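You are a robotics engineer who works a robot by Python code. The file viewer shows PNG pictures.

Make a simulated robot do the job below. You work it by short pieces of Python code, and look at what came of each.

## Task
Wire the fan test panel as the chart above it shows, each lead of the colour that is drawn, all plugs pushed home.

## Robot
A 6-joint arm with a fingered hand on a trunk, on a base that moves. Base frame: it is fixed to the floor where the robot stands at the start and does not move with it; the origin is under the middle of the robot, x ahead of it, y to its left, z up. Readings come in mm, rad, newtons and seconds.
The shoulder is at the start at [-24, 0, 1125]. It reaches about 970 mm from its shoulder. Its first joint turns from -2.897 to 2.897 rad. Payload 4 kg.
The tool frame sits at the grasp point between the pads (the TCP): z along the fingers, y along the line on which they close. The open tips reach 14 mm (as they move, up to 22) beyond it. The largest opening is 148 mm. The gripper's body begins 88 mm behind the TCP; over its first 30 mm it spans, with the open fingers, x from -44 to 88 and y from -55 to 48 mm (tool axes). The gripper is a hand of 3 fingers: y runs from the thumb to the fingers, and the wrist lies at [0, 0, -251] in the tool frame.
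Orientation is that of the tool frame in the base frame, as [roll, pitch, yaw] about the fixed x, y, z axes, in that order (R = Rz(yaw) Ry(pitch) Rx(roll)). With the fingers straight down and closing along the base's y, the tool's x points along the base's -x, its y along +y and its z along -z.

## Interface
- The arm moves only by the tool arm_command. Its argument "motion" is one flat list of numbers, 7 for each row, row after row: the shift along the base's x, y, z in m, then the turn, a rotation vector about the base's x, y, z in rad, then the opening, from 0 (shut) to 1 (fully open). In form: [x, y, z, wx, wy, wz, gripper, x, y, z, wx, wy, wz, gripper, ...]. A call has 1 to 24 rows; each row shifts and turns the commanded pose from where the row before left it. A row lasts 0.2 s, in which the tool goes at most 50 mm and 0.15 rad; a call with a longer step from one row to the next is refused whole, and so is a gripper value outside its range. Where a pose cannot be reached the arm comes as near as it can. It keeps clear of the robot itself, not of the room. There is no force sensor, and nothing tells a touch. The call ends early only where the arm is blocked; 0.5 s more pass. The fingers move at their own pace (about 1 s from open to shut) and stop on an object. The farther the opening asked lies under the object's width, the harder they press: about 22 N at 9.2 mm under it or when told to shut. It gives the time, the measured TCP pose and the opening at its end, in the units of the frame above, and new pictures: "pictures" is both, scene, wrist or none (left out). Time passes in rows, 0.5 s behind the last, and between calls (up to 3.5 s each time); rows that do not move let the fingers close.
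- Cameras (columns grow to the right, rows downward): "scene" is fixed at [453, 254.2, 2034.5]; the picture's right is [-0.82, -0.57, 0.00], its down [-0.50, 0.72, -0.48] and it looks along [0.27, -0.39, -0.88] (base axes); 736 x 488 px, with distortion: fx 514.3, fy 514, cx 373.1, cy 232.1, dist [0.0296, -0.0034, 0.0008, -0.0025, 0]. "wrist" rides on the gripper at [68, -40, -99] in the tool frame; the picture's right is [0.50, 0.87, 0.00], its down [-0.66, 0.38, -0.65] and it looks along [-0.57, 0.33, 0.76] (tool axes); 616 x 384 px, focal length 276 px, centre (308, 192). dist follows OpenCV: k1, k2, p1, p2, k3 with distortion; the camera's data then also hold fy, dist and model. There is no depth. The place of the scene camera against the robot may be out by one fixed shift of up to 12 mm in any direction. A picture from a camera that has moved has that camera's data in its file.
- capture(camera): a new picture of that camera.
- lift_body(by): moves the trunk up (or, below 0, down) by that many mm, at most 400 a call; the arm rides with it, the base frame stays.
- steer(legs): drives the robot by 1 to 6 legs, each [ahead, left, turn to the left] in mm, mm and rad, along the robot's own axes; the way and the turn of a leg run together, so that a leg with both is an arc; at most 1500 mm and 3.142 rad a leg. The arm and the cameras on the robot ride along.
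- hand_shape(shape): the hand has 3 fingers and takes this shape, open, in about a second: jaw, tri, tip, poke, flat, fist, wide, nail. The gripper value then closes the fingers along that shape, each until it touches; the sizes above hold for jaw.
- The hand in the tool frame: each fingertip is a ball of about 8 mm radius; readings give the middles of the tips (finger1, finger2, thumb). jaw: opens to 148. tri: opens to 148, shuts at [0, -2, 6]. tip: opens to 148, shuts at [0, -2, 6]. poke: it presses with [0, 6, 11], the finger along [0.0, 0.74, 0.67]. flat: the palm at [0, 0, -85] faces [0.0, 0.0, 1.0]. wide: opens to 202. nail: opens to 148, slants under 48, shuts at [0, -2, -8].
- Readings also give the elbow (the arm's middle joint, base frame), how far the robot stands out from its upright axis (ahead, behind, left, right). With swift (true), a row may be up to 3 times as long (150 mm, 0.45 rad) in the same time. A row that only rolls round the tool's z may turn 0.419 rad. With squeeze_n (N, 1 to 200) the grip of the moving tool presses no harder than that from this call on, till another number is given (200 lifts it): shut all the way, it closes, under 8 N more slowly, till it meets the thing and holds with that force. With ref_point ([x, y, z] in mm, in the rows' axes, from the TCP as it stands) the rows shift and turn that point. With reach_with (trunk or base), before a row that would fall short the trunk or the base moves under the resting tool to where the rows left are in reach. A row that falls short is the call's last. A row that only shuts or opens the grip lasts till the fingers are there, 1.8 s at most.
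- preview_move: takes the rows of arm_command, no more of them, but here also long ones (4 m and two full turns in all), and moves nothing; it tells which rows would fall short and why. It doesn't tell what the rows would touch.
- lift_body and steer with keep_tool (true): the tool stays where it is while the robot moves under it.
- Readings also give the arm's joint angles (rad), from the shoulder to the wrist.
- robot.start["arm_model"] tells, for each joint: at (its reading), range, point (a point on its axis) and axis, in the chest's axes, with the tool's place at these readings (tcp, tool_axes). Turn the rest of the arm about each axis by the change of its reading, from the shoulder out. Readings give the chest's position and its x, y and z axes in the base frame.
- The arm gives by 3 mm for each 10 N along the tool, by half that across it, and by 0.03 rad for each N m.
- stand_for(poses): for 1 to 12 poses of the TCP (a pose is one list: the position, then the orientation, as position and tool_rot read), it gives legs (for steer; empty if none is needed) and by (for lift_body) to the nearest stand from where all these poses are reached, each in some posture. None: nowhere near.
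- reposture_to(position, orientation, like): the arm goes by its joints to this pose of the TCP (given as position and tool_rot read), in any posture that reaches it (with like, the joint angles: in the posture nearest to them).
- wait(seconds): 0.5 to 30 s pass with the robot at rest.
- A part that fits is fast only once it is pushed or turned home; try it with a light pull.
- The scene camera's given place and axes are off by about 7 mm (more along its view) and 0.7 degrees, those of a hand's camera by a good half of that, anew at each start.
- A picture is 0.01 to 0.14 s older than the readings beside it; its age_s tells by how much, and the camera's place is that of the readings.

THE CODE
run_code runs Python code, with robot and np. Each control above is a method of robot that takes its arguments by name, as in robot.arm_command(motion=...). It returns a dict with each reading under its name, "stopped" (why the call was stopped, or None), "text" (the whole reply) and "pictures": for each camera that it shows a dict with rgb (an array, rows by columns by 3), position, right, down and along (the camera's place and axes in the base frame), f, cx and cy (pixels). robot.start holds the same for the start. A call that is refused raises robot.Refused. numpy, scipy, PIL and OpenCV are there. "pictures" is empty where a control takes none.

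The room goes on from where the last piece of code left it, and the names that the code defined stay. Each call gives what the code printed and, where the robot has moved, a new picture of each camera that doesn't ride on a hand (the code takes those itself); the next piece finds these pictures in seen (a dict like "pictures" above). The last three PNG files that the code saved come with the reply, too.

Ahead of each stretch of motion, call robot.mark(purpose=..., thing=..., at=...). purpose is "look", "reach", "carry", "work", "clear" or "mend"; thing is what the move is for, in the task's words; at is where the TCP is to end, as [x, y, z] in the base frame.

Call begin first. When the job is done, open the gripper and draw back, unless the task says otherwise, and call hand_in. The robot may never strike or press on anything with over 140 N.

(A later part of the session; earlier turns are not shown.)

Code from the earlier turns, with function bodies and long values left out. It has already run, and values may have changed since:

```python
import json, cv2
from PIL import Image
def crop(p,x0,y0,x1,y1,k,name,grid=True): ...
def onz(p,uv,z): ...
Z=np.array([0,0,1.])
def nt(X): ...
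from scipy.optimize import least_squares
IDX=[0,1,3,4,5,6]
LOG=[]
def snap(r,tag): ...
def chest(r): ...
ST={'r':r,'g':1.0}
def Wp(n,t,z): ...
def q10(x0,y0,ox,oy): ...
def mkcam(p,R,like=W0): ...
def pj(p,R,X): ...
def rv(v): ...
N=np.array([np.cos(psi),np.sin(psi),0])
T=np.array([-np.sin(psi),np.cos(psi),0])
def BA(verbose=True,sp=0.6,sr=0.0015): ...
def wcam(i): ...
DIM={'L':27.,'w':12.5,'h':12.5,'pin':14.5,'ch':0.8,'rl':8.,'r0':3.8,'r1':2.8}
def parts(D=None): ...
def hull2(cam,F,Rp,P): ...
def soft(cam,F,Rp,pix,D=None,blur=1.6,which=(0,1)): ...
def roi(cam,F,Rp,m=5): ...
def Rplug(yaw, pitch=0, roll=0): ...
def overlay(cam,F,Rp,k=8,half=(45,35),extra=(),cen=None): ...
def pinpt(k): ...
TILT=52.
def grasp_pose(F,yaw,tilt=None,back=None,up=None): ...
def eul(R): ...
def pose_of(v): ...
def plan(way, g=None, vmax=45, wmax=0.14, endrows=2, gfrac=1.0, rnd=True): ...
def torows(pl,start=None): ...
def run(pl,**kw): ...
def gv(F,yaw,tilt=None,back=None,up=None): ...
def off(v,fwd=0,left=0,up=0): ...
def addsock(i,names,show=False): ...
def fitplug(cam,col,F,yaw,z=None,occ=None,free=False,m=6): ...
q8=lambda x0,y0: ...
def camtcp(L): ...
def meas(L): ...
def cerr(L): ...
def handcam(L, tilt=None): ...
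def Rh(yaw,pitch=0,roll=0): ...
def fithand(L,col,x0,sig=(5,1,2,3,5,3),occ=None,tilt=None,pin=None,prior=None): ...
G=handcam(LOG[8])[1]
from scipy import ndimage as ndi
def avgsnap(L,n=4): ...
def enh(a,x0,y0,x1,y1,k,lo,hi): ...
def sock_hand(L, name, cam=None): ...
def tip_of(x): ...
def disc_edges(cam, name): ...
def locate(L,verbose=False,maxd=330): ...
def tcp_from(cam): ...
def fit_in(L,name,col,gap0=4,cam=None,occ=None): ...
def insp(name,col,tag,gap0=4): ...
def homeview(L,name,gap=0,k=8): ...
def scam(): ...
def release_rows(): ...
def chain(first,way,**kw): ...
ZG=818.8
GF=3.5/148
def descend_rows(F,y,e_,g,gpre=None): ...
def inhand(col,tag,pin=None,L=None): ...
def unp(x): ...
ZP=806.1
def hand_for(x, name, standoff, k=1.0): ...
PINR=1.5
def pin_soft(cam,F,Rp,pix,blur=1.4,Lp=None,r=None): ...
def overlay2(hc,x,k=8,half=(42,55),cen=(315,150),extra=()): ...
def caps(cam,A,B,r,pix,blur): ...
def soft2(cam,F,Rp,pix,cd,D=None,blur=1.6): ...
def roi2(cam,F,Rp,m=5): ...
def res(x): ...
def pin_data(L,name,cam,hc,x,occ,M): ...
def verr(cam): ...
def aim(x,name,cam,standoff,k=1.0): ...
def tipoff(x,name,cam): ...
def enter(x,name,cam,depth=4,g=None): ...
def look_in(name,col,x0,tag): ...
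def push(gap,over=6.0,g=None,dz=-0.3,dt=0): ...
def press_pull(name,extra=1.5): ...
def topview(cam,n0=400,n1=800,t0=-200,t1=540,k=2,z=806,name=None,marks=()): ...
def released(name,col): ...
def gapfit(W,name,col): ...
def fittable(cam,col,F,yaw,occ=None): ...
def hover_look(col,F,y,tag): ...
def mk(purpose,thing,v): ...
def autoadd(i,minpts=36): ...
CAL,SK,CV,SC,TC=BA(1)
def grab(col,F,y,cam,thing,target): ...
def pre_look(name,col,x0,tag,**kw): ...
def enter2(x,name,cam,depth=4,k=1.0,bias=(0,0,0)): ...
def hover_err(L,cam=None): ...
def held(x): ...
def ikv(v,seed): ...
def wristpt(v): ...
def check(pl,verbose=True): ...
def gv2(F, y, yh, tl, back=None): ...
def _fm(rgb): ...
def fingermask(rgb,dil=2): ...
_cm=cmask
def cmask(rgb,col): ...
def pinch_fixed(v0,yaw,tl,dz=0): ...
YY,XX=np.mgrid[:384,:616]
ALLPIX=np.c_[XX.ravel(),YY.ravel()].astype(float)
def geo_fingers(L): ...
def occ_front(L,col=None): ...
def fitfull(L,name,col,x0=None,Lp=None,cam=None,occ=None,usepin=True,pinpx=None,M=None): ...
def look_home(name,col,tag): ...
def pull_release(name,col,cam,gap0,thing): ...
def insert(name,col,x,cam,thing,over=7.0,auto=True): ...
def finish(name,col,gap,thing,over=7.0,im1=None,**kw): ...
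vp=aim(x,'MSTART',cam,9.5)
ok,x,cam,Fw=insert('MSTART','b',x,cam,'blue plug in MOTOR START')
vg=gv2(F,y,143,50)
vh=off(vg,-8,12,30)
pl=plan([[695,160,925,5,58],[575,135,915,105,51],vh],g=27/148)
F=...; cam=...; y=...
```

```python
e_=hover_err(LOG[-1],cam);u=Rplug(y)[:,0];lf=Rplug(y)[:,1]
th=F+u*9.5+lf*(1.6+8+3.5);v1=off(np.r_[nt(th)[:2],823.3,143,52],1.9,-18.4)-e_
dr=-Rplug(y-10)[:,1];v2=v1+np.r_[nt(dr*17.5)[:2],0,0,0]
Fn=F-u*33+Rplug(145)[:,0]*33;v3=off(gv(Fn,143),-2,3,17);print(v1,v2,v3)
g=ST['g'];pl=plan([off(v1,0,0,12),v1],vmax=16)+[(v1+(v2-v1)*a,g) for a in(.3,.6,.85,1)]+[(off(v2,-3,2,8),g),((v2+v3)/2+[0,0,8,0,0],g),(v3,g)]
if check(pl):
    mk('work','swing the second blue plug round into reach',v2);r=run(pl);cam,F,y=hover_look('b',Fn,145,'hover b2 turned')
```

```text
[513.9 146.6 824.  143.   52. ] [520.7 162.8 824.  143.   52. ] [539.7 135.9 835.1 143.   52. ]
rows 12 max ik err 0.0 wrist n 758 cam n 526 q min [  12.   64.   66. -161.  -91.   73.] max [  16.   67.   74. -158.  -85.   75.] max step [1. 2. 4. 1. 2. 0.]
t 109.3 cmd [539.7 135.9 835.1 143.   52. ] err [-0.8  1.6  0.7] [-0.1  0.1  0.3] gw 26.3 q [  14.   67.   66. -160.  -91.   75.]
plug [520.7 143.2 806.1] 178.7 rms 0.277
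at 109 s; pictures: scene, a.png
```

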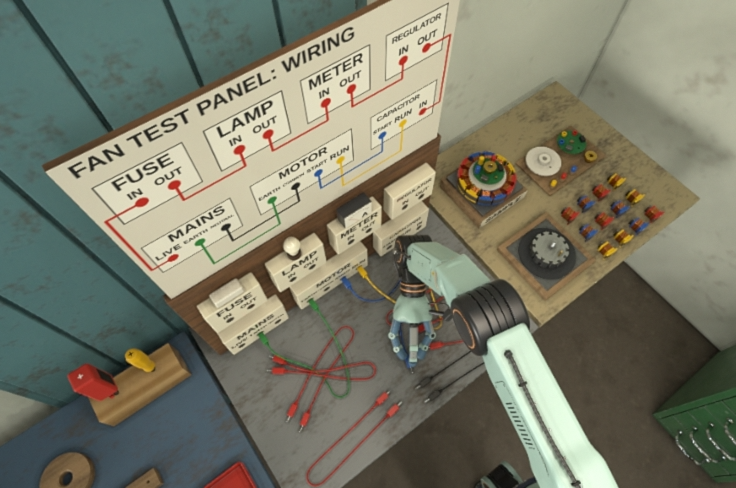

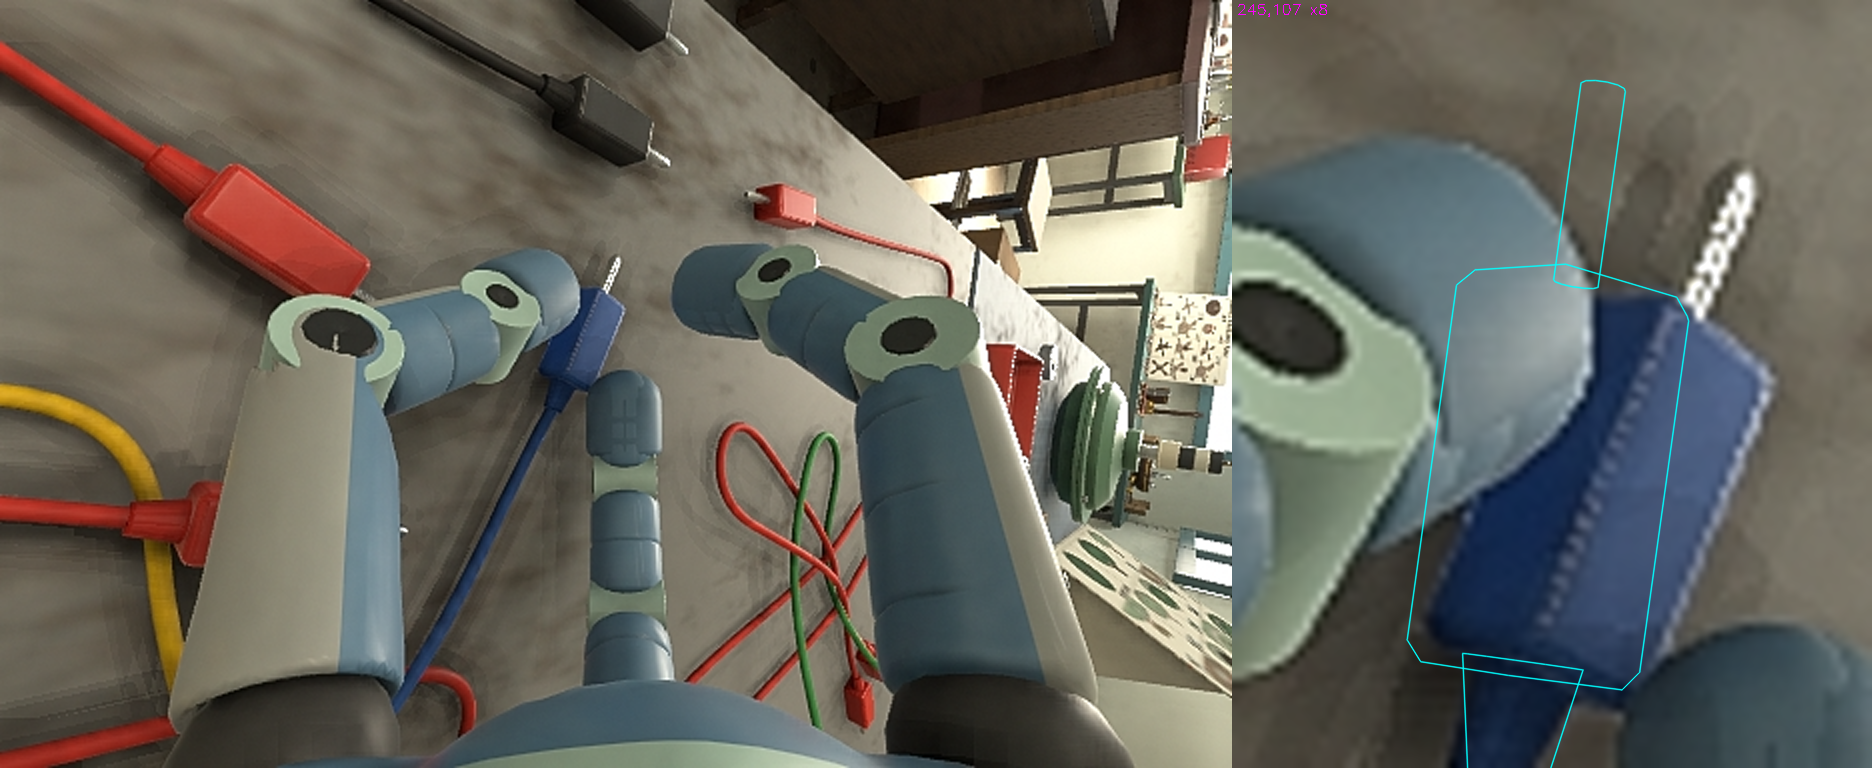

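```python
def from_px(cam,tip,end):
    A=onz(cam,tip,ZP);B=onz(cam,end,ZP);d=A-B;d/=np.linalg.norm(d);return (A+B)/2+d*11,np.degrees(np.arctan2(d@T,d@N))
def fittable(cam,col,F,yaw,occ=None,M=None,starts=((0,0),)):
    M=cmask(cam['rgb'],col) if M is None else M;occ=fingermask(cam['rgb'],2) if occ is None else occ;best=None
    P_=lambda x:(np.array([x[0],x[1],ZP])+Rplug(x[2])[:,0]*14,Rplug(x[2]))
    for dy,dl in starts:
        C=F-Rplug(yaw)[:,0]*14+Rplug(yaw)[:,1]*dl;x=np.r_[C[0],C[1],yaw+dy,0.]
        for it,bl in enumerate([8,4,2.2,1.6]):
            pix=roi2(cam,*P_(x),[12,7,5,4][it]);pix=pix[occ[pix[:,1],pix[:,0]]==0];mm=(cv2.GaussianBlur(M,(0,0),bl/3.5) if it<2 else M)[pix[:,1],pix[:,0]];x0=x.copy()
            o=least_squares(lambda d:np.r_[soft2(cam,*P_(x0+d),pix,x0[3]+d[3],blur=bl)-mm,2*(x0[3]+d[3])],np.array([.3,.3,.5,.02]),loss='soft_l1',f_scale=.4,max_nfev=30);x=x0+o.x
        e=np.sqrt(np.mean(o.fun**2))
        if best is None or e<best[2]: best=(P_(x)[0],x[2],e)
    return best
def hover_look(col,F,y,tag,**kw):
    W=snap(ST['r'],tag);cam=locate(W,True);F1,y1,e=fittable(cam,col,F,y,**kw)
    if e>0.14: F1,y1,e=fittable(cam,col,F,y,starts=[(0,0),(15,0),(-15,0),(0,6),(0,-6)],**kw)
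    print('plug',nt(F1),round(y1,1),'rms %.3f'%e)
    im=cv2.resize(W['rgb'],None,fx=2,fy=2,interpolation=cv2.INTER_CUBIC);o=overlay(cam,F1,Rplug(y1),k=8,half=(40,48));Image.fromarray(np.hstack([im,o])).save('a.png');return cam,F1,y1
F,y=from_px(cam,(308.6,128.8),(276.5,203));print(nt(F),y);F,y,e=fittable(cam,'b',F,y);print(nt(F),y,e);Image.fromarray(overlay(cam,F,Rplug(y),k=8,half=(40,48))).save('a.png')
for yh in (146,148,150):
    v=gv2(F,y,yh,51);c,cr=chest(ST['r']);q,e=ikv(v,ST['r']['joint angles']);print(yh,np.degrees(q[IDX]).round(1),round(e,1),wristpt(v))
```

```text
[522.5 153.3 806.1] 159.30688847119143
[520.7 143.2 806.1] 179.0334544610355 0.27782645998105504
146 [  12.6   69.5   63.5 -161.3  -90.2   74.2] 0.0 [704.9  33.8 976.8]
148 [  12.    69.9   62.6 -162.4  -91.    73.5] 0.0 [708.6  39.5 976.8]
150 [  11.4   70.2   61.8 -163.5  -91.7   72.8] 0.0 [712.1  45.4 976.8]
at 109 s; pictures: a.png
```

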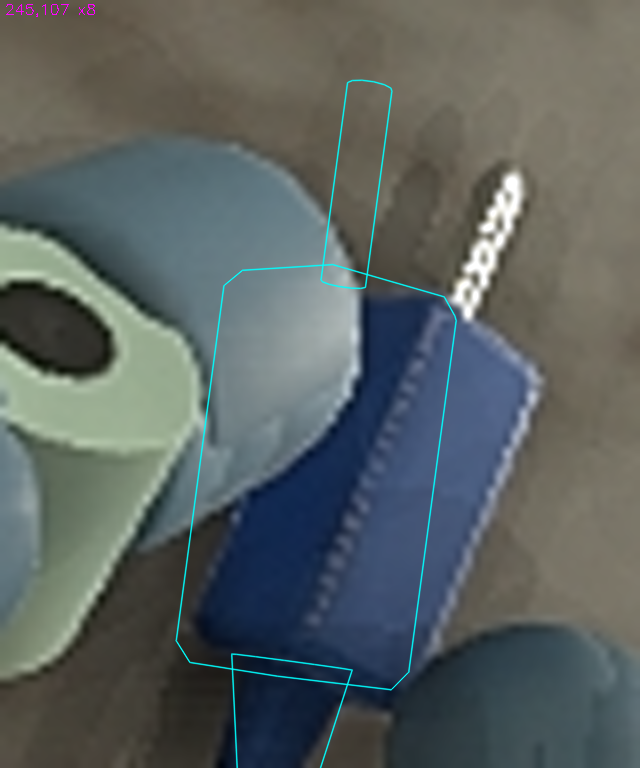

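```python
print(LOG[-1]['rgb'][160,300],LOG[-1]['rgb'][170,285],LOG[-1]['rgb'][150,280],LOG[-1]['rgb'][200,312],LOG[-1]['rgb'][150,320])
def cmask(rgb,col):
    if col!='b': return _cm(rgb,col)
    a=rgb.astype(np.float32);R,G_,B=a[...,0],a[...,1],a[...,2];S=(R+G_+B)/3+8
    v=B-1.6*G_+0.7*R;b=(v/S>0.2)&(B>R*1.2);inner=ndi.binary_erosion(b)
    if not inner.any(): return b.astype(np.float32)
    d,idx=ndi.distance_transform_edt(~inner,return_indices=True);amp=v[idx[0],idx[1]]
    m=np.clip((v/amp-0.1)/0.8,0,1);m[d>4.5]=0;m[inner]=1;return m
F,y=from_px(cam,(308.6,128.8),(276.5,203));F,y,e=fittable(cam,'b',F,y);print(nt(F),y,e);Image.fromarray(overlay(cam,F,Rplug(y),k=8,half=(40,48))).save('a.png')
```

```text
[ 75  93 128] [20 41 78] [141 152 153] [53 68 73] [114 107  94]
[522.5 153.2 806.1] 159.6819208828467 0.10995731938483683
at 109 s; pictures: a.png
```

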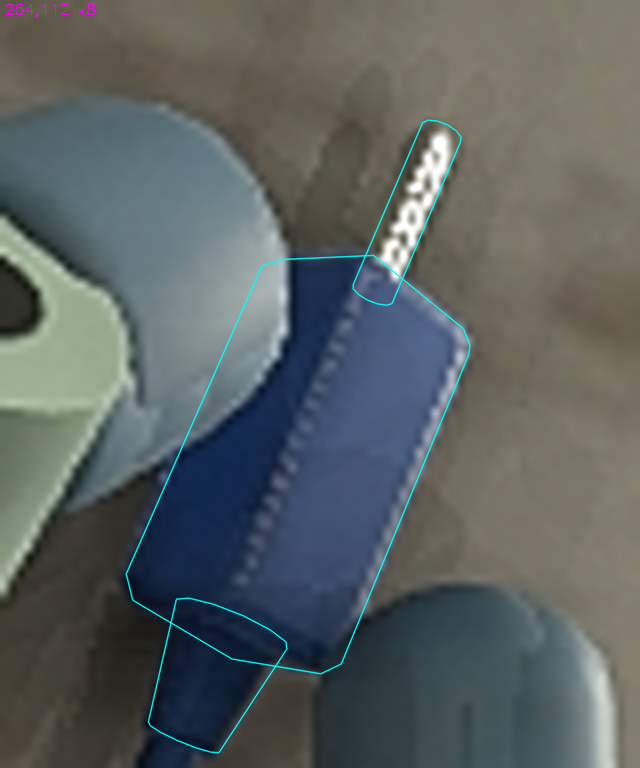

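```python
def grab2(col,F,y,yh,tl,cam,thing,target,back=None,lift=None,zg=None,x0=None):
    e_=hover_err(LOG[-1],cam);vg=gv2(F,y,yh,tl,back=back);vg[2]=zg or ZG;vg=vg-e_;print('hover err',e_)
    mk('reach',thing.split(' to ')[0],vg)
    pl=plan([off(vg,0,0,min(13,ST['cmd'][2]-vg[2]-2)),vg],vmax=15)+[(vg,GF)]*3
    if not check(pl): return None
    r=run(pl);Wc=snap(r,'closed');print('closed tips',(Wc['tips']@G.T).ravel())
    robot.mark(purpose='carry',thing=thing,at=[float(a) for a in SK[target]-N*24+Z*12])
    v0=ST['cmd'];lift=np.zeros(5) if lift is None else np.array(lift,float)
    r=run([(off(v0,0,0,4),GF),(off(v0,0,0,11)+lift*0.35,GF),(off(v0,-2,0,23)+lift,GF)]);W=snap(r,'lift')
    x,hc,cam,cs,_=fitfull(W,None,col,x0=[22,0,-14,1,-7,0] if x0 is None else x0);print('tips',(W['tips']@G.T).ravel(),'\n plug',x,'cost %.1f'%cs)
    Image.fromarray(np.hstack([cv2.resize(W['rgb'],None,fx=2,fy=2,interpolation=cv2.INTER_CUBIC),overlay2(hc,x,k=8,half=(40,48),cen=(312,158))])).save('b.png');return x
x=grab2('b',F,y,148.5,51,cam,'blue lead, second plug to CAPACITOR START','CSTART',back=21.3,lift=[0,0,0,-11,0],zg=818.3,x0=[21,1.5,-14,5,-6,0])
if x is not None and held(x):
    vp=hand_for(x+[0,-0.6,-1,-1.5,-2.5,0],'CSTART',12)+[0,0,0.5,0,0];print(vp)
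    pl=plan([[570,125,888,80,55],[660,25,895,8,58],vp],vmax=30)
    if check(pl): r=run(pl);W,x,cam,to,an=pre_look('CSTART','b',x,'pre CSTART')
```

```text
hover err [-0.4  0.6  0.4  0.   0. ]
rows 6 max ik err 0.0 wrist n 767 cam n 537 q min [  12.   68.   63. -163.  -91.   73.] max [  13.   70.   65. -162.  -91.   74.] max step [1. 1. 2. 1. 0. 1.]
t 111.3 cmd [542.7 145.3 817.9 148.5  51. ] err [1.  1.3 0.1] [-0.1  0.3 -0. ] gw 13.8 q [  12.   70.   62. -163.  -91.   74.]
closed tips [  3.6   0.2   2.8   0.3 -11.5  -6.6   0.2  11.2  -8.6]
t 112.4 cmd [544.4 144.3 840.9 137.5  51. ] err [ 0.8  1.3 -0.9] [-0.  -0.1  0. ] gw 13.4 q [  15.   65.   69. -156.  -88.   77.]
tips [  2.5   1.    1.8   1.6 -11.3  -6.1  -0.2  11.7  -9.2] 
 plug [ 20.2   2.9 -14.5   7.4  -8.7  -0.4] cost 12.2
[735.   20.8 880.2  -5.9  63.2]
rows 20 max ik err 0.0 wrist n 742 cam n 678 q min [  16.   45.   71. -154.  -87.   64.] max [ 32.  64. 120. -10. -52.  85.] max step [ 4.  3.  4. 12.  3.  2.]
t 116.9 cmd [735.   20.8 880.2  -5.9  63.2] err [ 0.5  0.7 -3.4] [ 0.1  0.1 -0. ] gw 14.7 q [ 16.  52. 112. -10. -52.  64.]
tips [ 3.4  0.4  1.2  1.  -9.9 -6.5 -2.3 11.5 -6.8] 
 plug [ 19.6   3.  -15.1   7.3 -11.4  -0.3] cost 12.3 pin used True {'CSTART': 48} 
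 tip rel socket [-11.4   2.   -1.7] angles [ 1.4 -0.5]
at 117 s; pictures: scene, b.png, a.png
```

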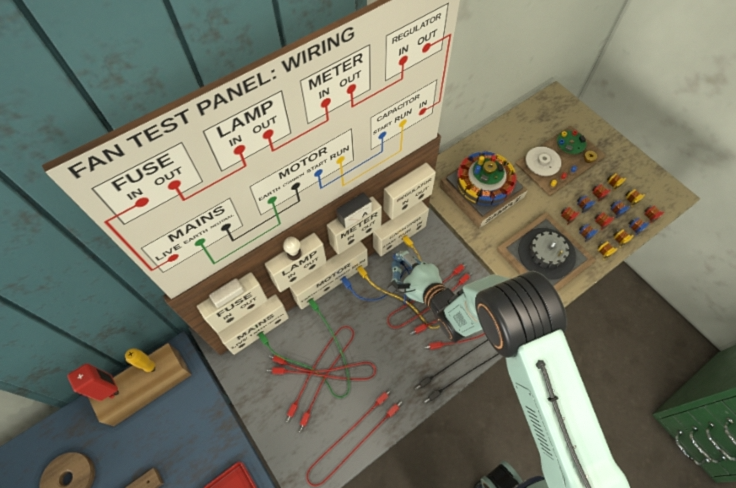

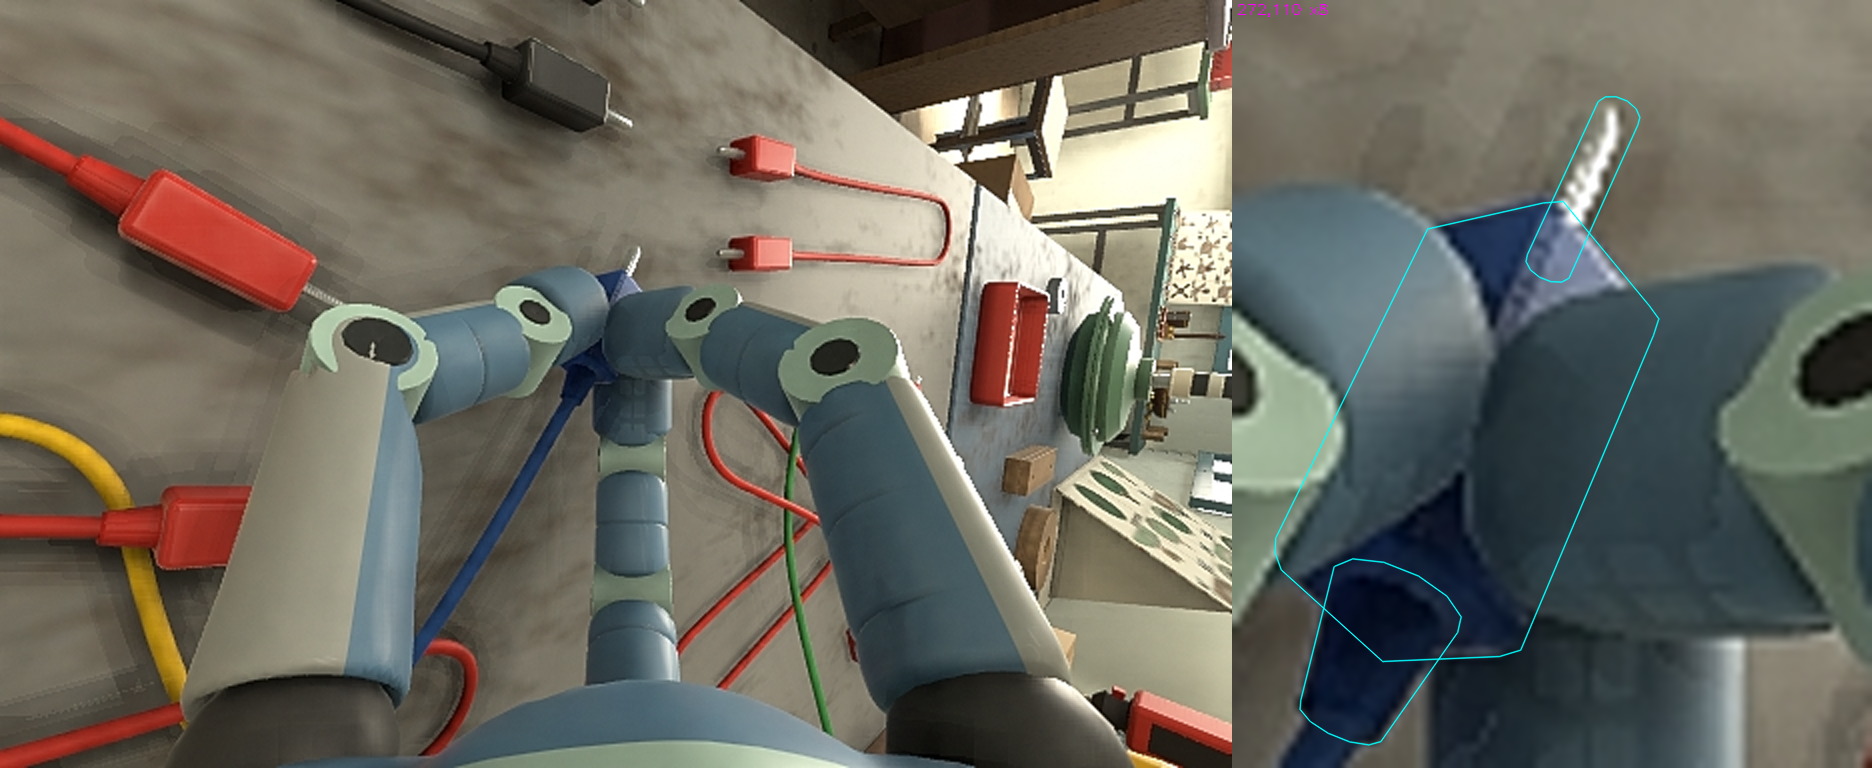

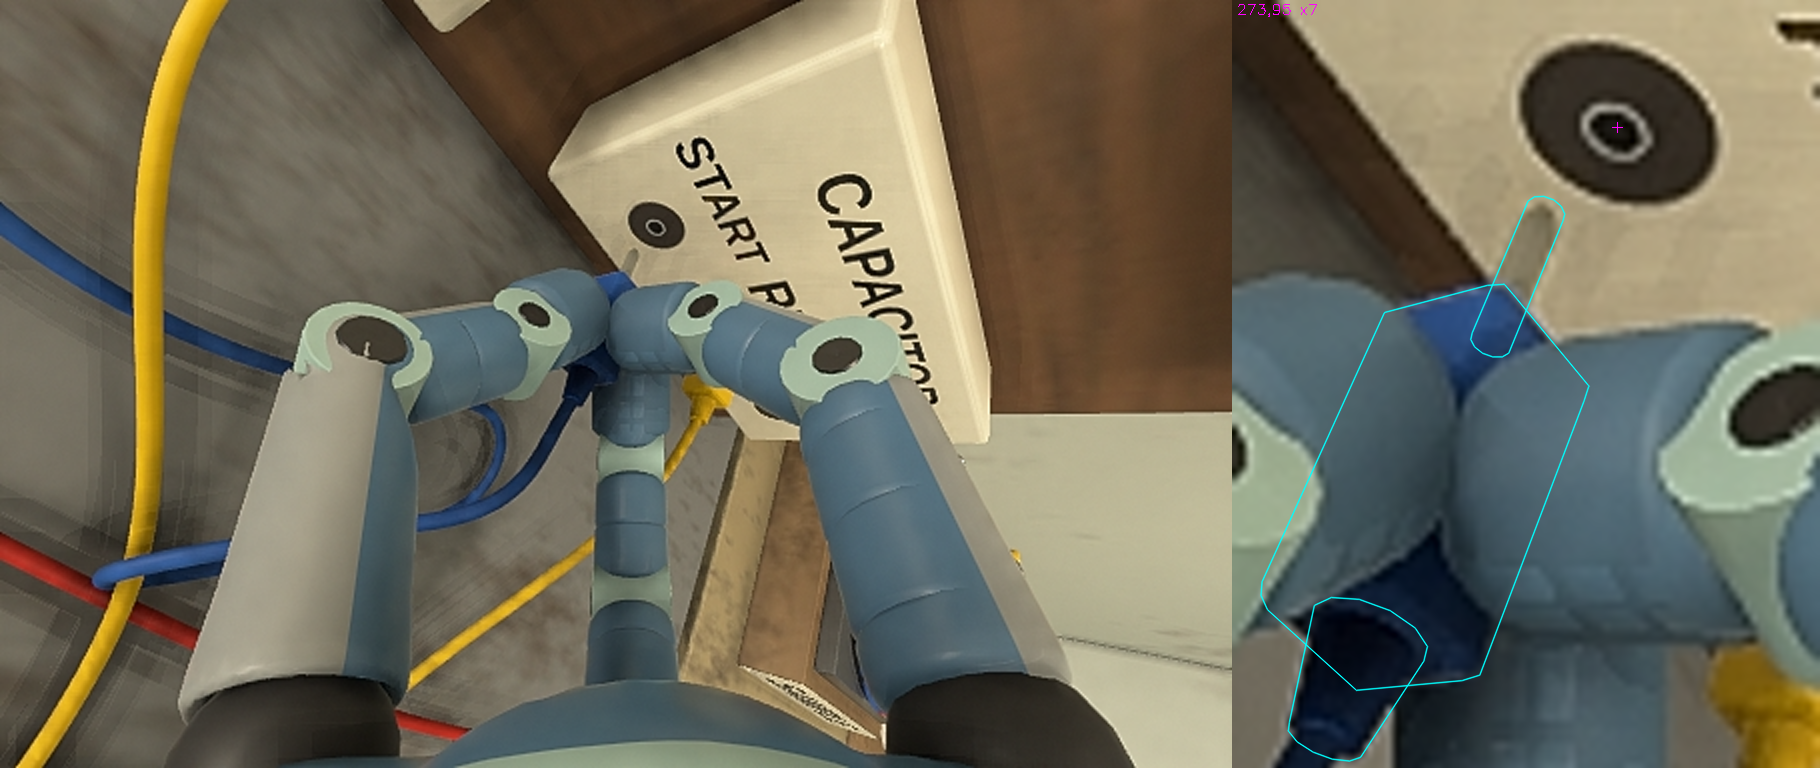

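```python
ok,x,cam,Fw=insert('CSTART','b',x,cam,'blue plug in CAPACITOR START');print(ok)
```

```text
t 118.6 cmd [750.6  19.7 881.7  -7.3  63.4] err [-0.3  1.5 -0.6] [ 0.  -0.2  0.2] gw 15.5 q [ 15.  52. 109.  -8. -51.  64.]
tips [ 4.7  0.2  2.6  1.  -9.9 -6.5 -2.3 11.5 -6.8] 
 plug [ 19.    2.5 -16.2   6.5 -16.1  -0.3] front rel socket [-11.5  -0.1   1.3] angles [-1.  -4.6] defl [-0.1  1.2  0.1] cost 7.8
t 120.4 cmd [769.   19.7 880.   -7.3  63.4] err [-7.1  1.8  0. ] [ 0.1 -0.1 -0.1] gw 15.2 q [ 14.  53. 106.  -7. -48.  64.]
push CSTART tips [  3.3  -1.    1.    0.8 -11.6  -7.9  -1.3  10.7  -6.9] gap -0.1 angles [ 2.  -0.5  2.1] defl [-6.5  1.   0.4] tcp-socket [-21.4   0.   12. ]
t 121.3 cmd [760.   19.7 882.2  -7.3  63.4] err [ 2.5  1.8 -1.9] [ 0.2 -0.  -0. ] gw 14.1 q [ 14.  53. 107.  -7. -49.  64.]
pull CSTART tips [  3.1  -0.3   0.7   0.8 -11.6  -7.9  -1.4  11.7  -7.3] gap -0.5 angles [ 2.7 -0.8  5.2] defl [ 2.   0.1 -1.7] tcp-socket [-21.9  -0.9  12. ]
t 122.8 cmd [747.   19.7 896.2  -7.3  63.4] err [ 1.2  1.7 -1.1] [0.1 0.  0.1] gw 23.8 q [ 15.  50. 111.  -8. -50.  64.]
CSTART gap,yaw,roll [-6.22, 2.89, 24.39]
True
at 123 s; pictures: scene, c.png, a.png, b.png
```

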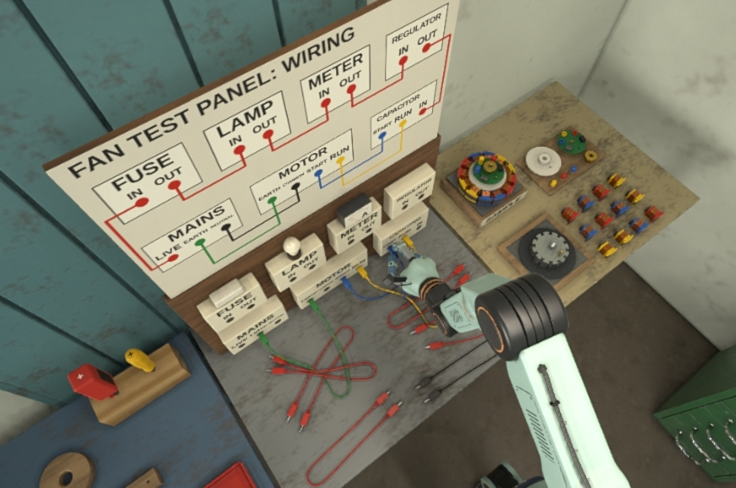

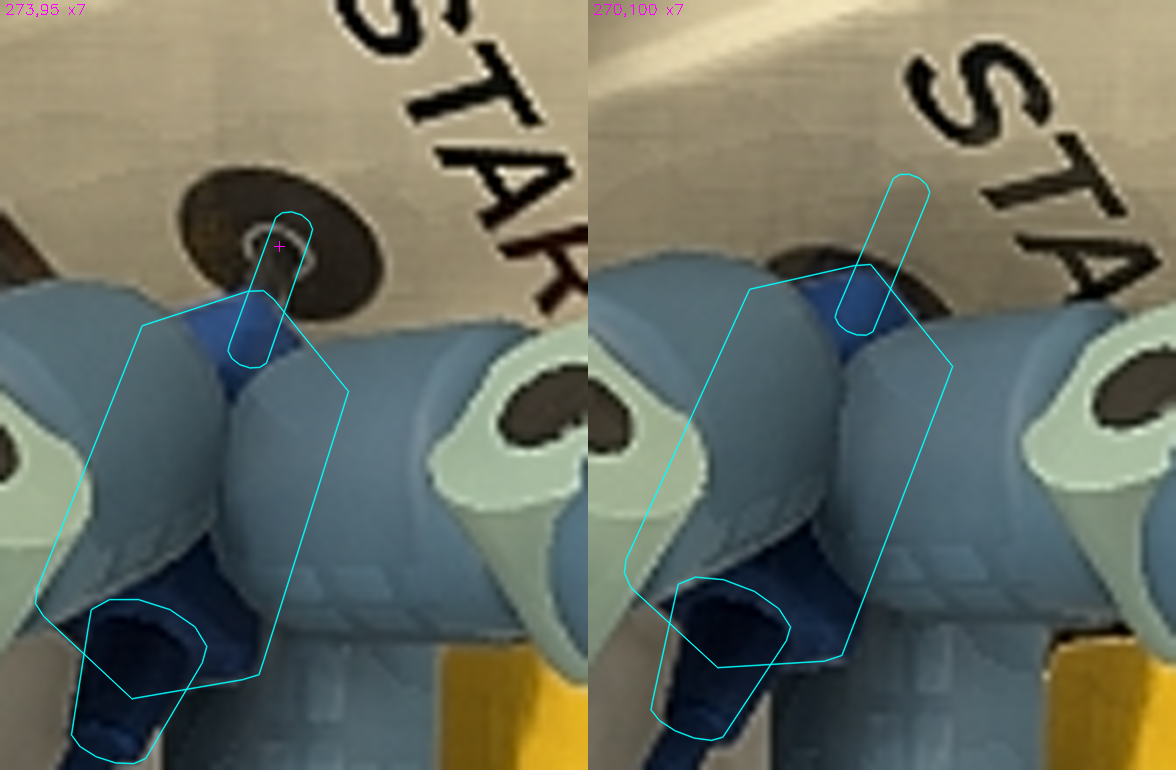

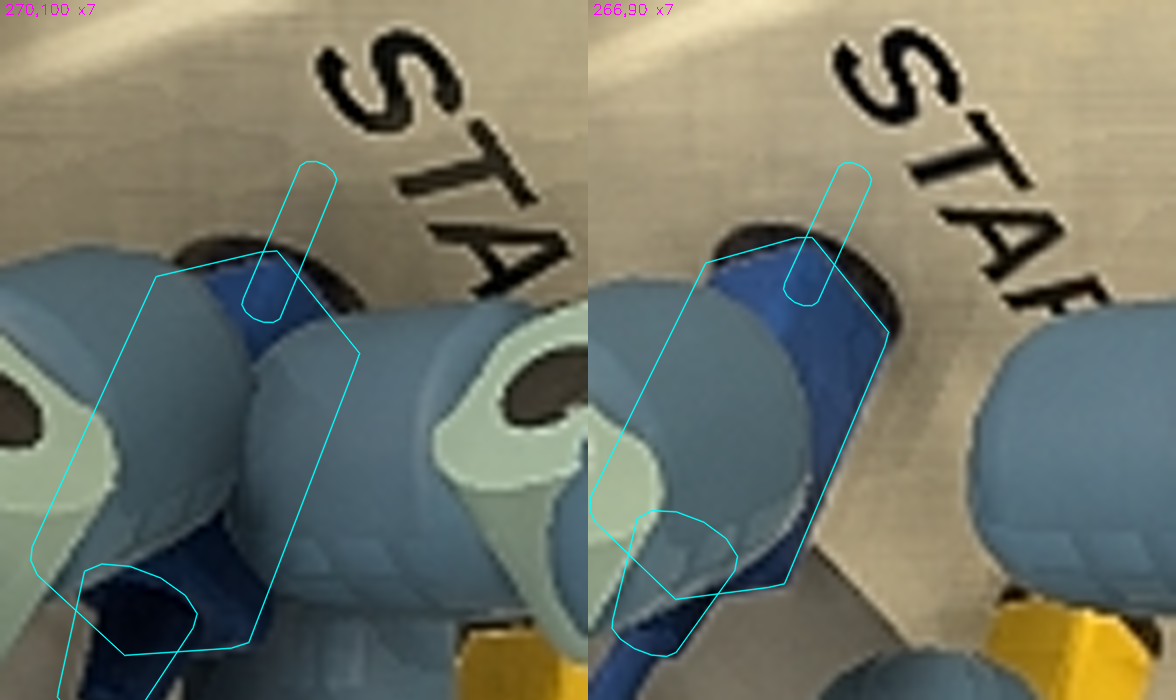

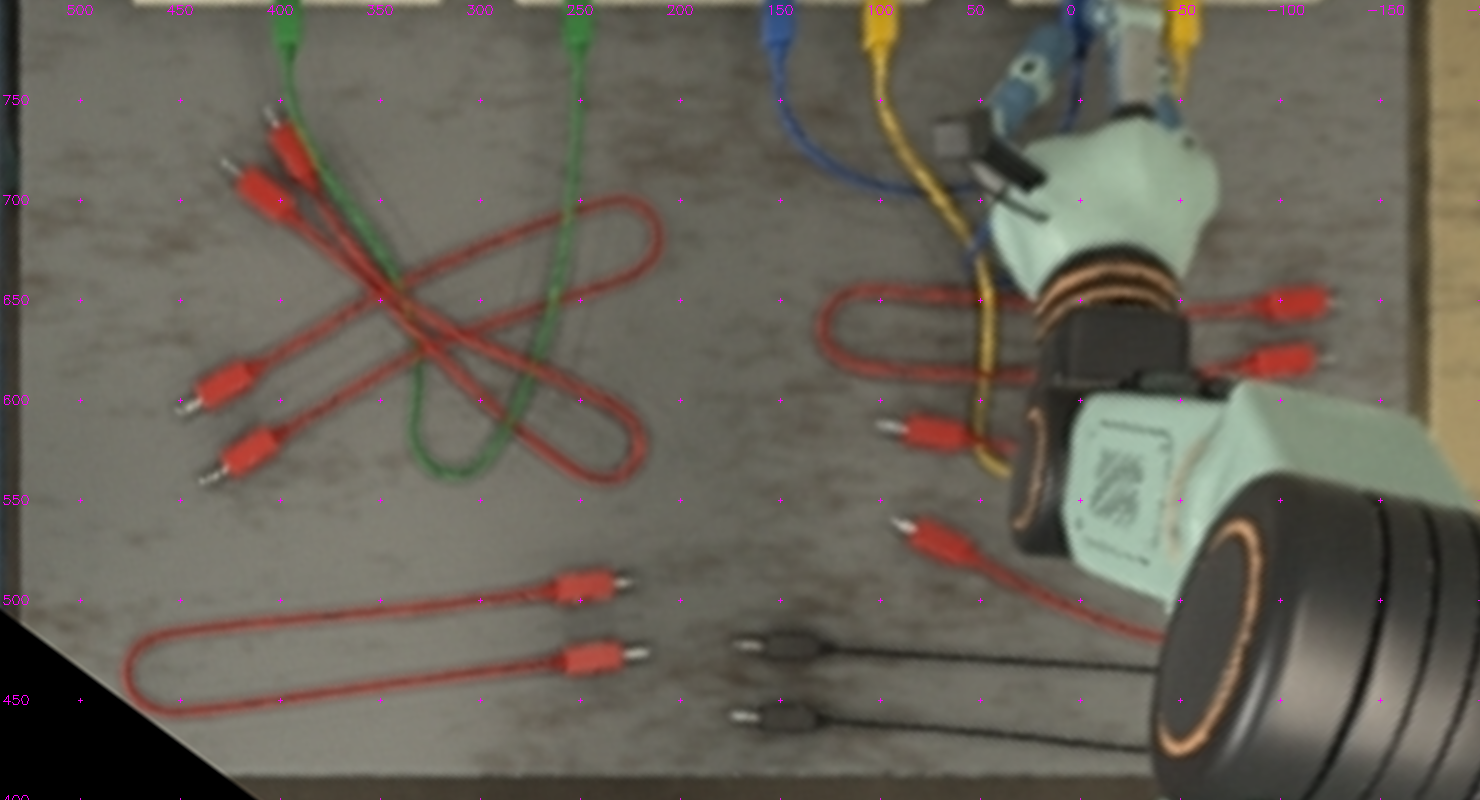

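```python
F=Wp(477,158,ZP);y=88;vg=gv(F,y);vh=off(vg,-14,10,30)
pl=plan([[695,25,928,0,60],[540,95,915,65,53],vh],g=25/148)
if check(pl):
    mk('reach','black lead, first plug',vg);r=run(pl);cam,F1,y1=hover_look('k',F,y,'hover k1')
    W=LOG[-1];crop(W,255,105,345,205,9,'b.png');Image.fromarray(cv2.resize((cmask(W['rgb'],'k')*255).astype(np.uint8)[105:205,255:345],None,fx=6,fy=6,interpolation=cv2.INTER_NEAREST)).save('c.png')
```

```text
rows 14 max ik err 0.0 wrist n 549 cam n 668 q min [  17.   40.  113. -124.  -61.   65.] max [ 35.  50. 122. -13. -49.  79.] max step [ 4.  4.  5. 13.  1.  3.]
t 126.0 cmd [465.7 121.8 848.1  88.   52. ] err [-0.7  2.4 -1.8] [ 0.2  0.1 -0.1] gw 23.8 q [  32.   51.  113. -124.  -61.   70.]
plug [476.3 158.8 806.1] 102.9 rms 0.365
at 126 s; pictures: scene, a.png, b.png, c.png
```

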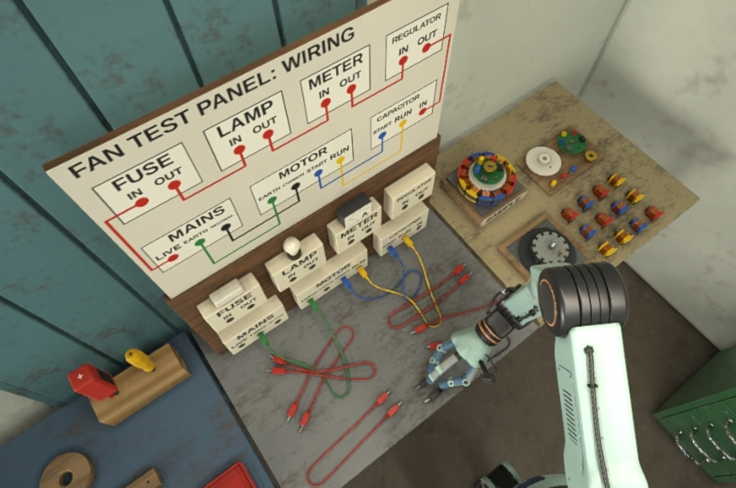

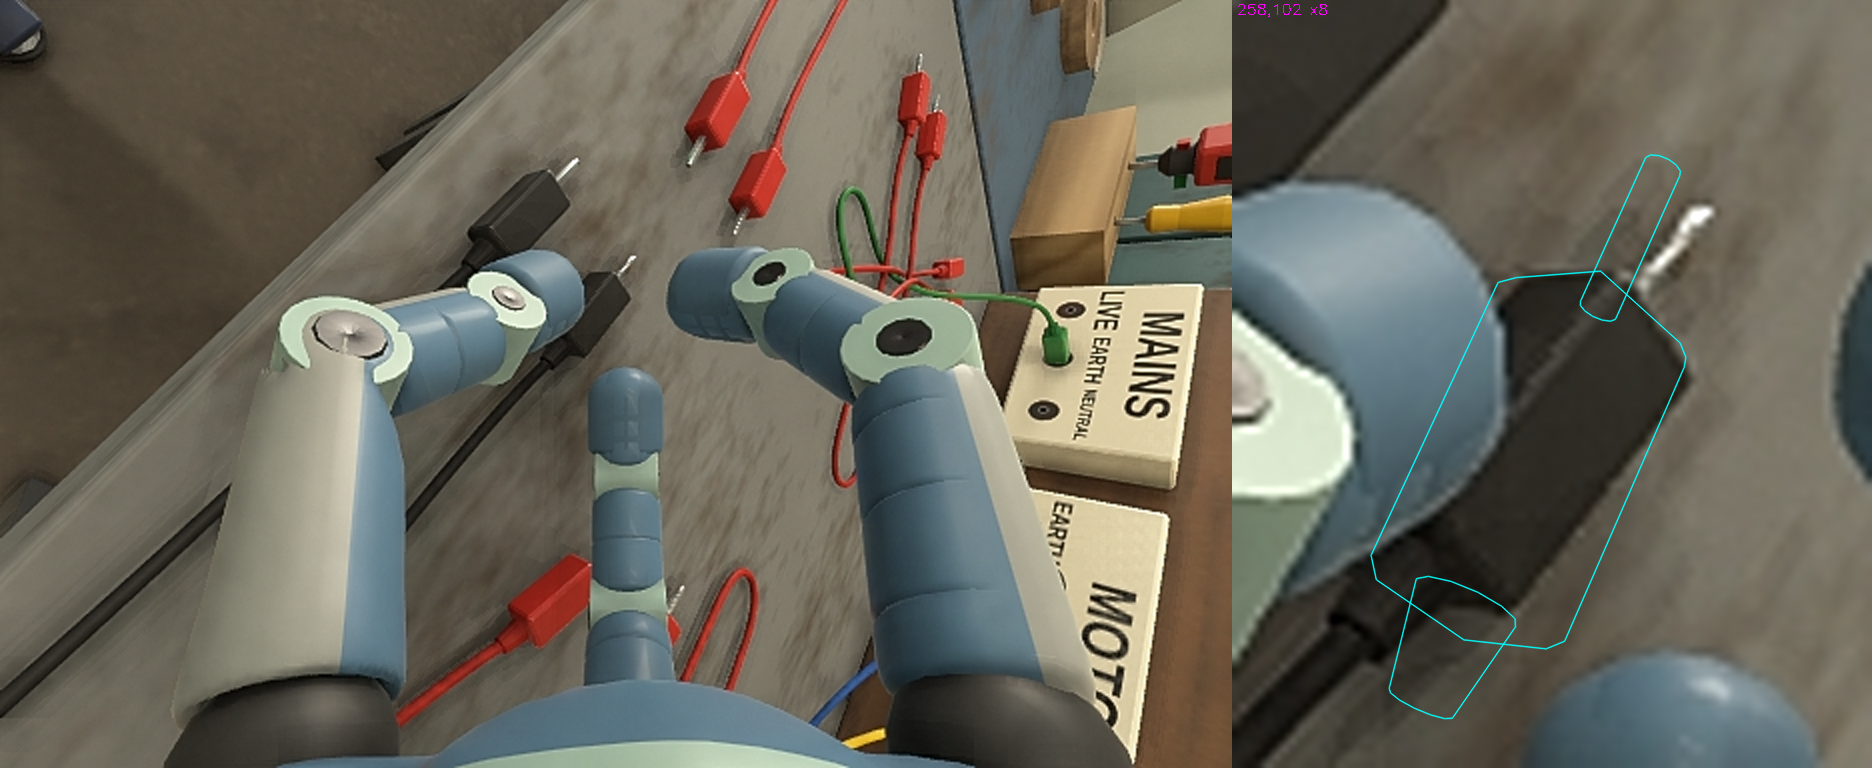

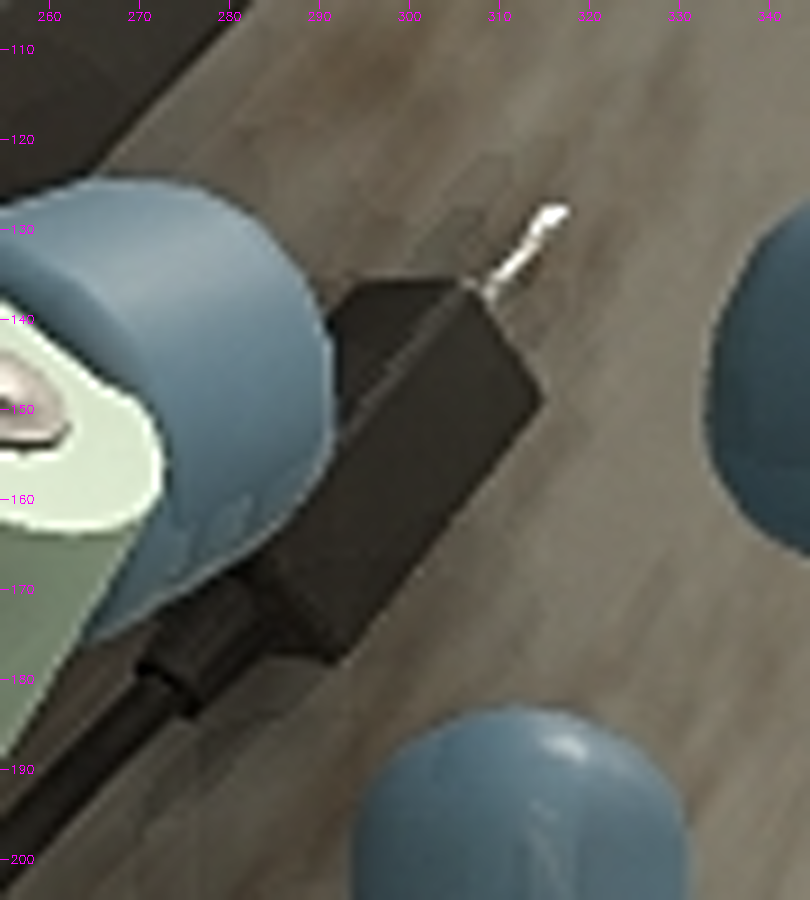

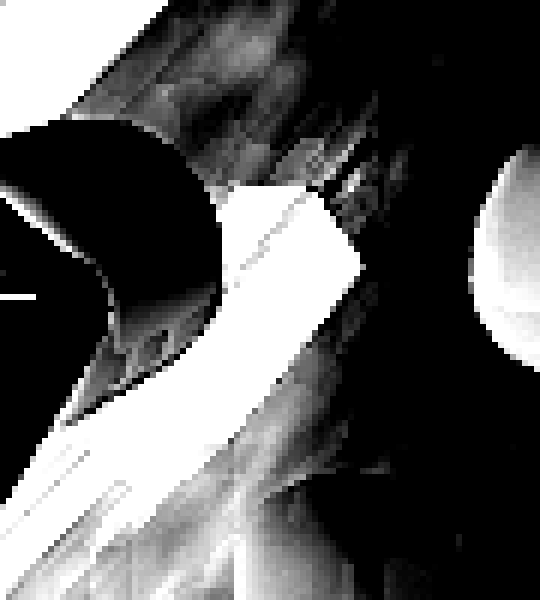

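```python
def contour_pts(cam,F,Rp,pin=False,step=1.5):
    ps=parts();H=[hull2(cam,F,Rp,p_) for p_ in ps[:2]];out=[]
    for j,(q,h_) in enumerate(H):
        V=h_.vertices;ctr=q[V].mean(0)
        for a,b in zip(V,np.roll(V,-1)):
            d=q[b]-q[a];l=np.linalg.norm(d)
            if l<4.5: continue
            nrm=np.array([d[1],-d[0]])/l;nrm*=np.sign(nrm@(q[a]-ctr))
            for s_ in np.arange(1.5,l-1.2,step)/l:
                u_=q[a]+d*s_;ho=H[1-j][1]
                if (ho.equations[:,:2]@u_+ho.equations[:,2]).max()<2: continue
                out.append((ps[j][a]*(1-s_)+ps[j][b]*s_,u_,nrm))
    return out
def edge_fit(cam,posef,x0,occ,prior,feat=None,radii=(5,3,2,1.5),extra=None,dbg=None):
    I=np.log(cam['rgb'].astype(np.float32).mean(2)+12) if feat is None else feat;x=np.array(x0,float)
    for rad in radii:
        C=contour_pts(cam,*posef(x));P3=[];Q=[];Nn=[];Wt=[];ss=np.arange(-rad-1,rad+1.01,0.25)
        for p3,u_,nr in C:
            s_=(u_+ss[:,None]*nr).astype(np.float32);ii=np.round(u_+np.array([-1,0,1])[:,None]*nr).astype(int)
            if occ[ii[:,1],ii[:,0]].any(): continue
            tn=np.array([-nr[1],nr[0]],np.float32);pr=sum(cv2.remap(I,(s_+k_*tn)[None,:,0].copy(),(s_+k_*tn)[None,:,1].copy(),cv2.INTER_LINEAR)[0] for k_ in(-1,0,1))/3
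            gr=pr[8:]-pr[:-8];sm=ss[4:-4];oc=occ[np.round(s_[4:-4,1]).astype(int),np.round(s_[4:-4,0]).astype(int)]>0;gr[oc]=0
            j=np.argmax(gr*np.exp(-(sm/rad)**2*0.5))
            if gr[j]<0.12: continue
            w_=np.clip(gr-0.6*gr[j],0,None)*(np.abs(sm-sm[j])<1.3);P3.append(p3);Q.append(u_+nr*(w_@sm/w_.sum()));Nn.append(nr);Wt.append(min(1,gr[j]/0.45))
        P3,Q,Nn,Wt=map(np.array,(P3,Q,Nn,Wt))
        def f(x):
            F,Rp=posef(x);e=((pj(cam['position'],cam['R'],F+P3@Rp.T)-Q)*Nn).sum(1)+EB;e=np.sign(e)*0.6*np.sqrt(2*(np.sqrt(1+(e/0.6)**2)-1))
            return np.r_[e*Wt*1.3,prior(x),[] if extra is None else extra(x)]
        o=least_squares(lambda d:f(x+d),np.zeros(len(x))+1e-2);x=x+o.x
    if dbg is not None: dbg[:]=[Q]
    return x,np.sqrt(np.mean(o.fun[:len(Q)]**2)),len(Q)
EB=-0.35
def fittable_k(cam,F,y):
    pf=lambda x:(np.array([x[0],x[1],ZP]),Rplug(x[2]));x,e,n_=edge_fit(cam,pf,[F[0],F[1],y],fingermask(cam['rgb'],2),lambda x:[]);return pf(x)[0],x[2],e,n_
F,y=from_px(cam,(316.5,127.5),(273,180.5));print(nt(F),y);F,y,e,n_=fittable_k(cam,F,y);print(nt(F),y,e,n_);Image.fromarray(overlay(cam,F,Rplug(y),k=8,half=(40,48))).save('a.png')
```

```text
[478.  159.8 806.1] 86.642104724128
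[478.3 159.6 806.1] 87.07208582418104 0.16292210373540555 43
at 126 s; pictures: a.png
```

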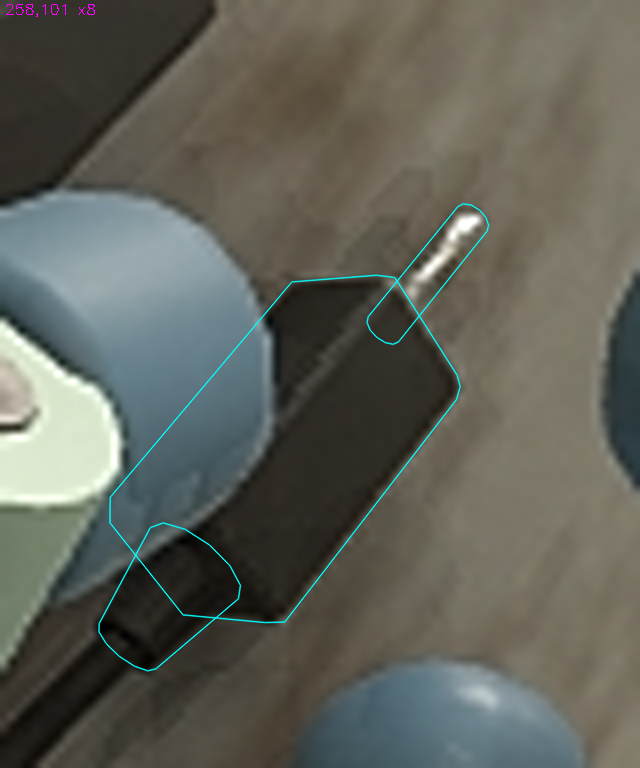

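```python
_fitfull=fitfull;_look_home=look_home
def occ_k(L):
    m=geo_fingers(L);a=cv2.GaussianBlur(L['rgb'],(0,0),0.7).astype(np.float32);c_=((a[...,2]-a[...,0])>6).astype(np.uint8)
    return cv2.dilate(m|(c_&cv2.dilate(m,np.ones((9,9),np.uint8))),cv2.getStructuringElement(cv2.MORPH_ELLIPSE,(3,3)))
def fitfull(L,name,col,x0=None,cam=None,usepin=True,pinpx=None,**kw):
    if col!='k': return _fitfull(L,name,col,x0=x0,cam=cam,usepin=usepin,pinpx=pinpx,**kw)
    cam=cam or locate(L);hc,_=handcam(L);occ=occ_k(L);tp=L['tips']@G.T;ym=0.5*tp[1:,1].mean();x0=np.array(x0[:6],float)
    def prior(x):
        R=Rh(*x[3:6]);pc=x[:3]-R[:,0]*(x[0]-0.3)/R[0,0];return [(pc[1]-ym+0.1)/0.35,(pc[2]+11.2)/0.9,(x[3]-1)/2.5,(x[4]+5)/12,x[5]/2]
    ex=None if pinpx is None else (lambda x:2.0*(pj(hc['position'],hc['R'],x[:3]+Rh(*x[3:])[:,0]*(DIM['pin']-PINR))-pinpx))
    pf=lambda x:(x[:3],Rh(*x[3:6]));x,e,n_=edge_fit(hc,pf,x0,occ,prior,extra=ex);pd=None
    if usepin and name:
        M=soft(hc,*pf(x),ALLPIX,which=(0,)).reshape(384,616);pd=pin_data(L,name,cam,hc,x,occ,M)
        if pd is not None:
            for bl in(3.5,1.5): x,e,n_=edge_fit(hc,pf,x,occ,prior,radii=(2.5,1.5),extra=lambda x:0.9*(pin_soft(hc,*pf(x),pd[0],blur=bl)-pd[1]))
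    print('  edge pts',n_,'rms %.2f'%e);return x,hc,cam,e,pd is not None
def look_home(name,col,tag):
    if col!='k': return _look_home(name,col,tag)
    W=snap(ST['r'],tag);cam=locate(W);occ=occ_k(W);c0=pj(cam['position'],cam['R'],SK[name]);occ[np.hypot(XX-c0[0],YY-c0[1])<20]=1
    def P_(x): R=Rplug(*x[1:4]);return SK[name]+N*3-R[:,0]*(3+x[0]),R
    x,e,n_=edge_fit(cam,P_,[0.5,0,0,0],occ,lambda x:x[1:]*[.6,.6,.3]);p=nt(tcp_from(cam)[0])
    print(tag,'tips',(W['tips']@G.T).ravel(),'gap %.1f'%x[0],'angles',x[1:4],n_,'defl',p-ST['cmd'][:3],'tcp-socket',p-nt(SK[name]))
    return cam,x[0],bright(overlay(cam,SK[name],Rplug(0),k=7,half=(42,55),cen=(312,155)))
def bright(im): return (np.clip(im/200.,0,1)**0.65*255).astype(np.uint8)
x=grab2('k',F,y,y,TILT,cam,'black lead, first plug to MOTOR COMMON','MCOM',zg=818.5,x0=[22.5,0,-14,1,-7,0]);Image.fromarray(bright(np.array(Image.open('b.png')))).save('b.png')
```

```text
hover err [ 0.6  0.6 -0.5  0.   0. ]
rows 7 max ik err 0.0 wrist n 519 cam n 388 q min [  30.   51.  111. -123.  -60.   68.] max [  32.   55.  113. -120.  -59.   70.] max step [1. 2. 1. 2. 1. 1.]
t 128.2 cmd [476.5 136.4 819.   87.1  52. ] err [ 1.8  0.9 -1.5] [ 0.1 -0.  -0.2] gw 9.1 q [  30.   55.  111. -120.  -59.   68.]
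closed tips [  5.7  -0.3   2.6   1.3 -13.5  -8.    1.8  10.   -8. ]
t 129.3 cmd [476.4 134.4 842.   87.1  52. ] err [ 0.7  3.1 -0.6] [-0.1 -0.1 -0.1] gw 8.7 q [  30.   51.  113. -121.  -60.   70.]
  edge pts 27 rms 0.19
tips [  3.4   0.8   3.4   1.3 -13.5  -8.    1.4  10.4  -8.6] 
 plug [ 23.4  -0.8 -14.4   0.4  -8.7  -0.5] cost 0.2
at 129 s; pictures: scene, b.png
```

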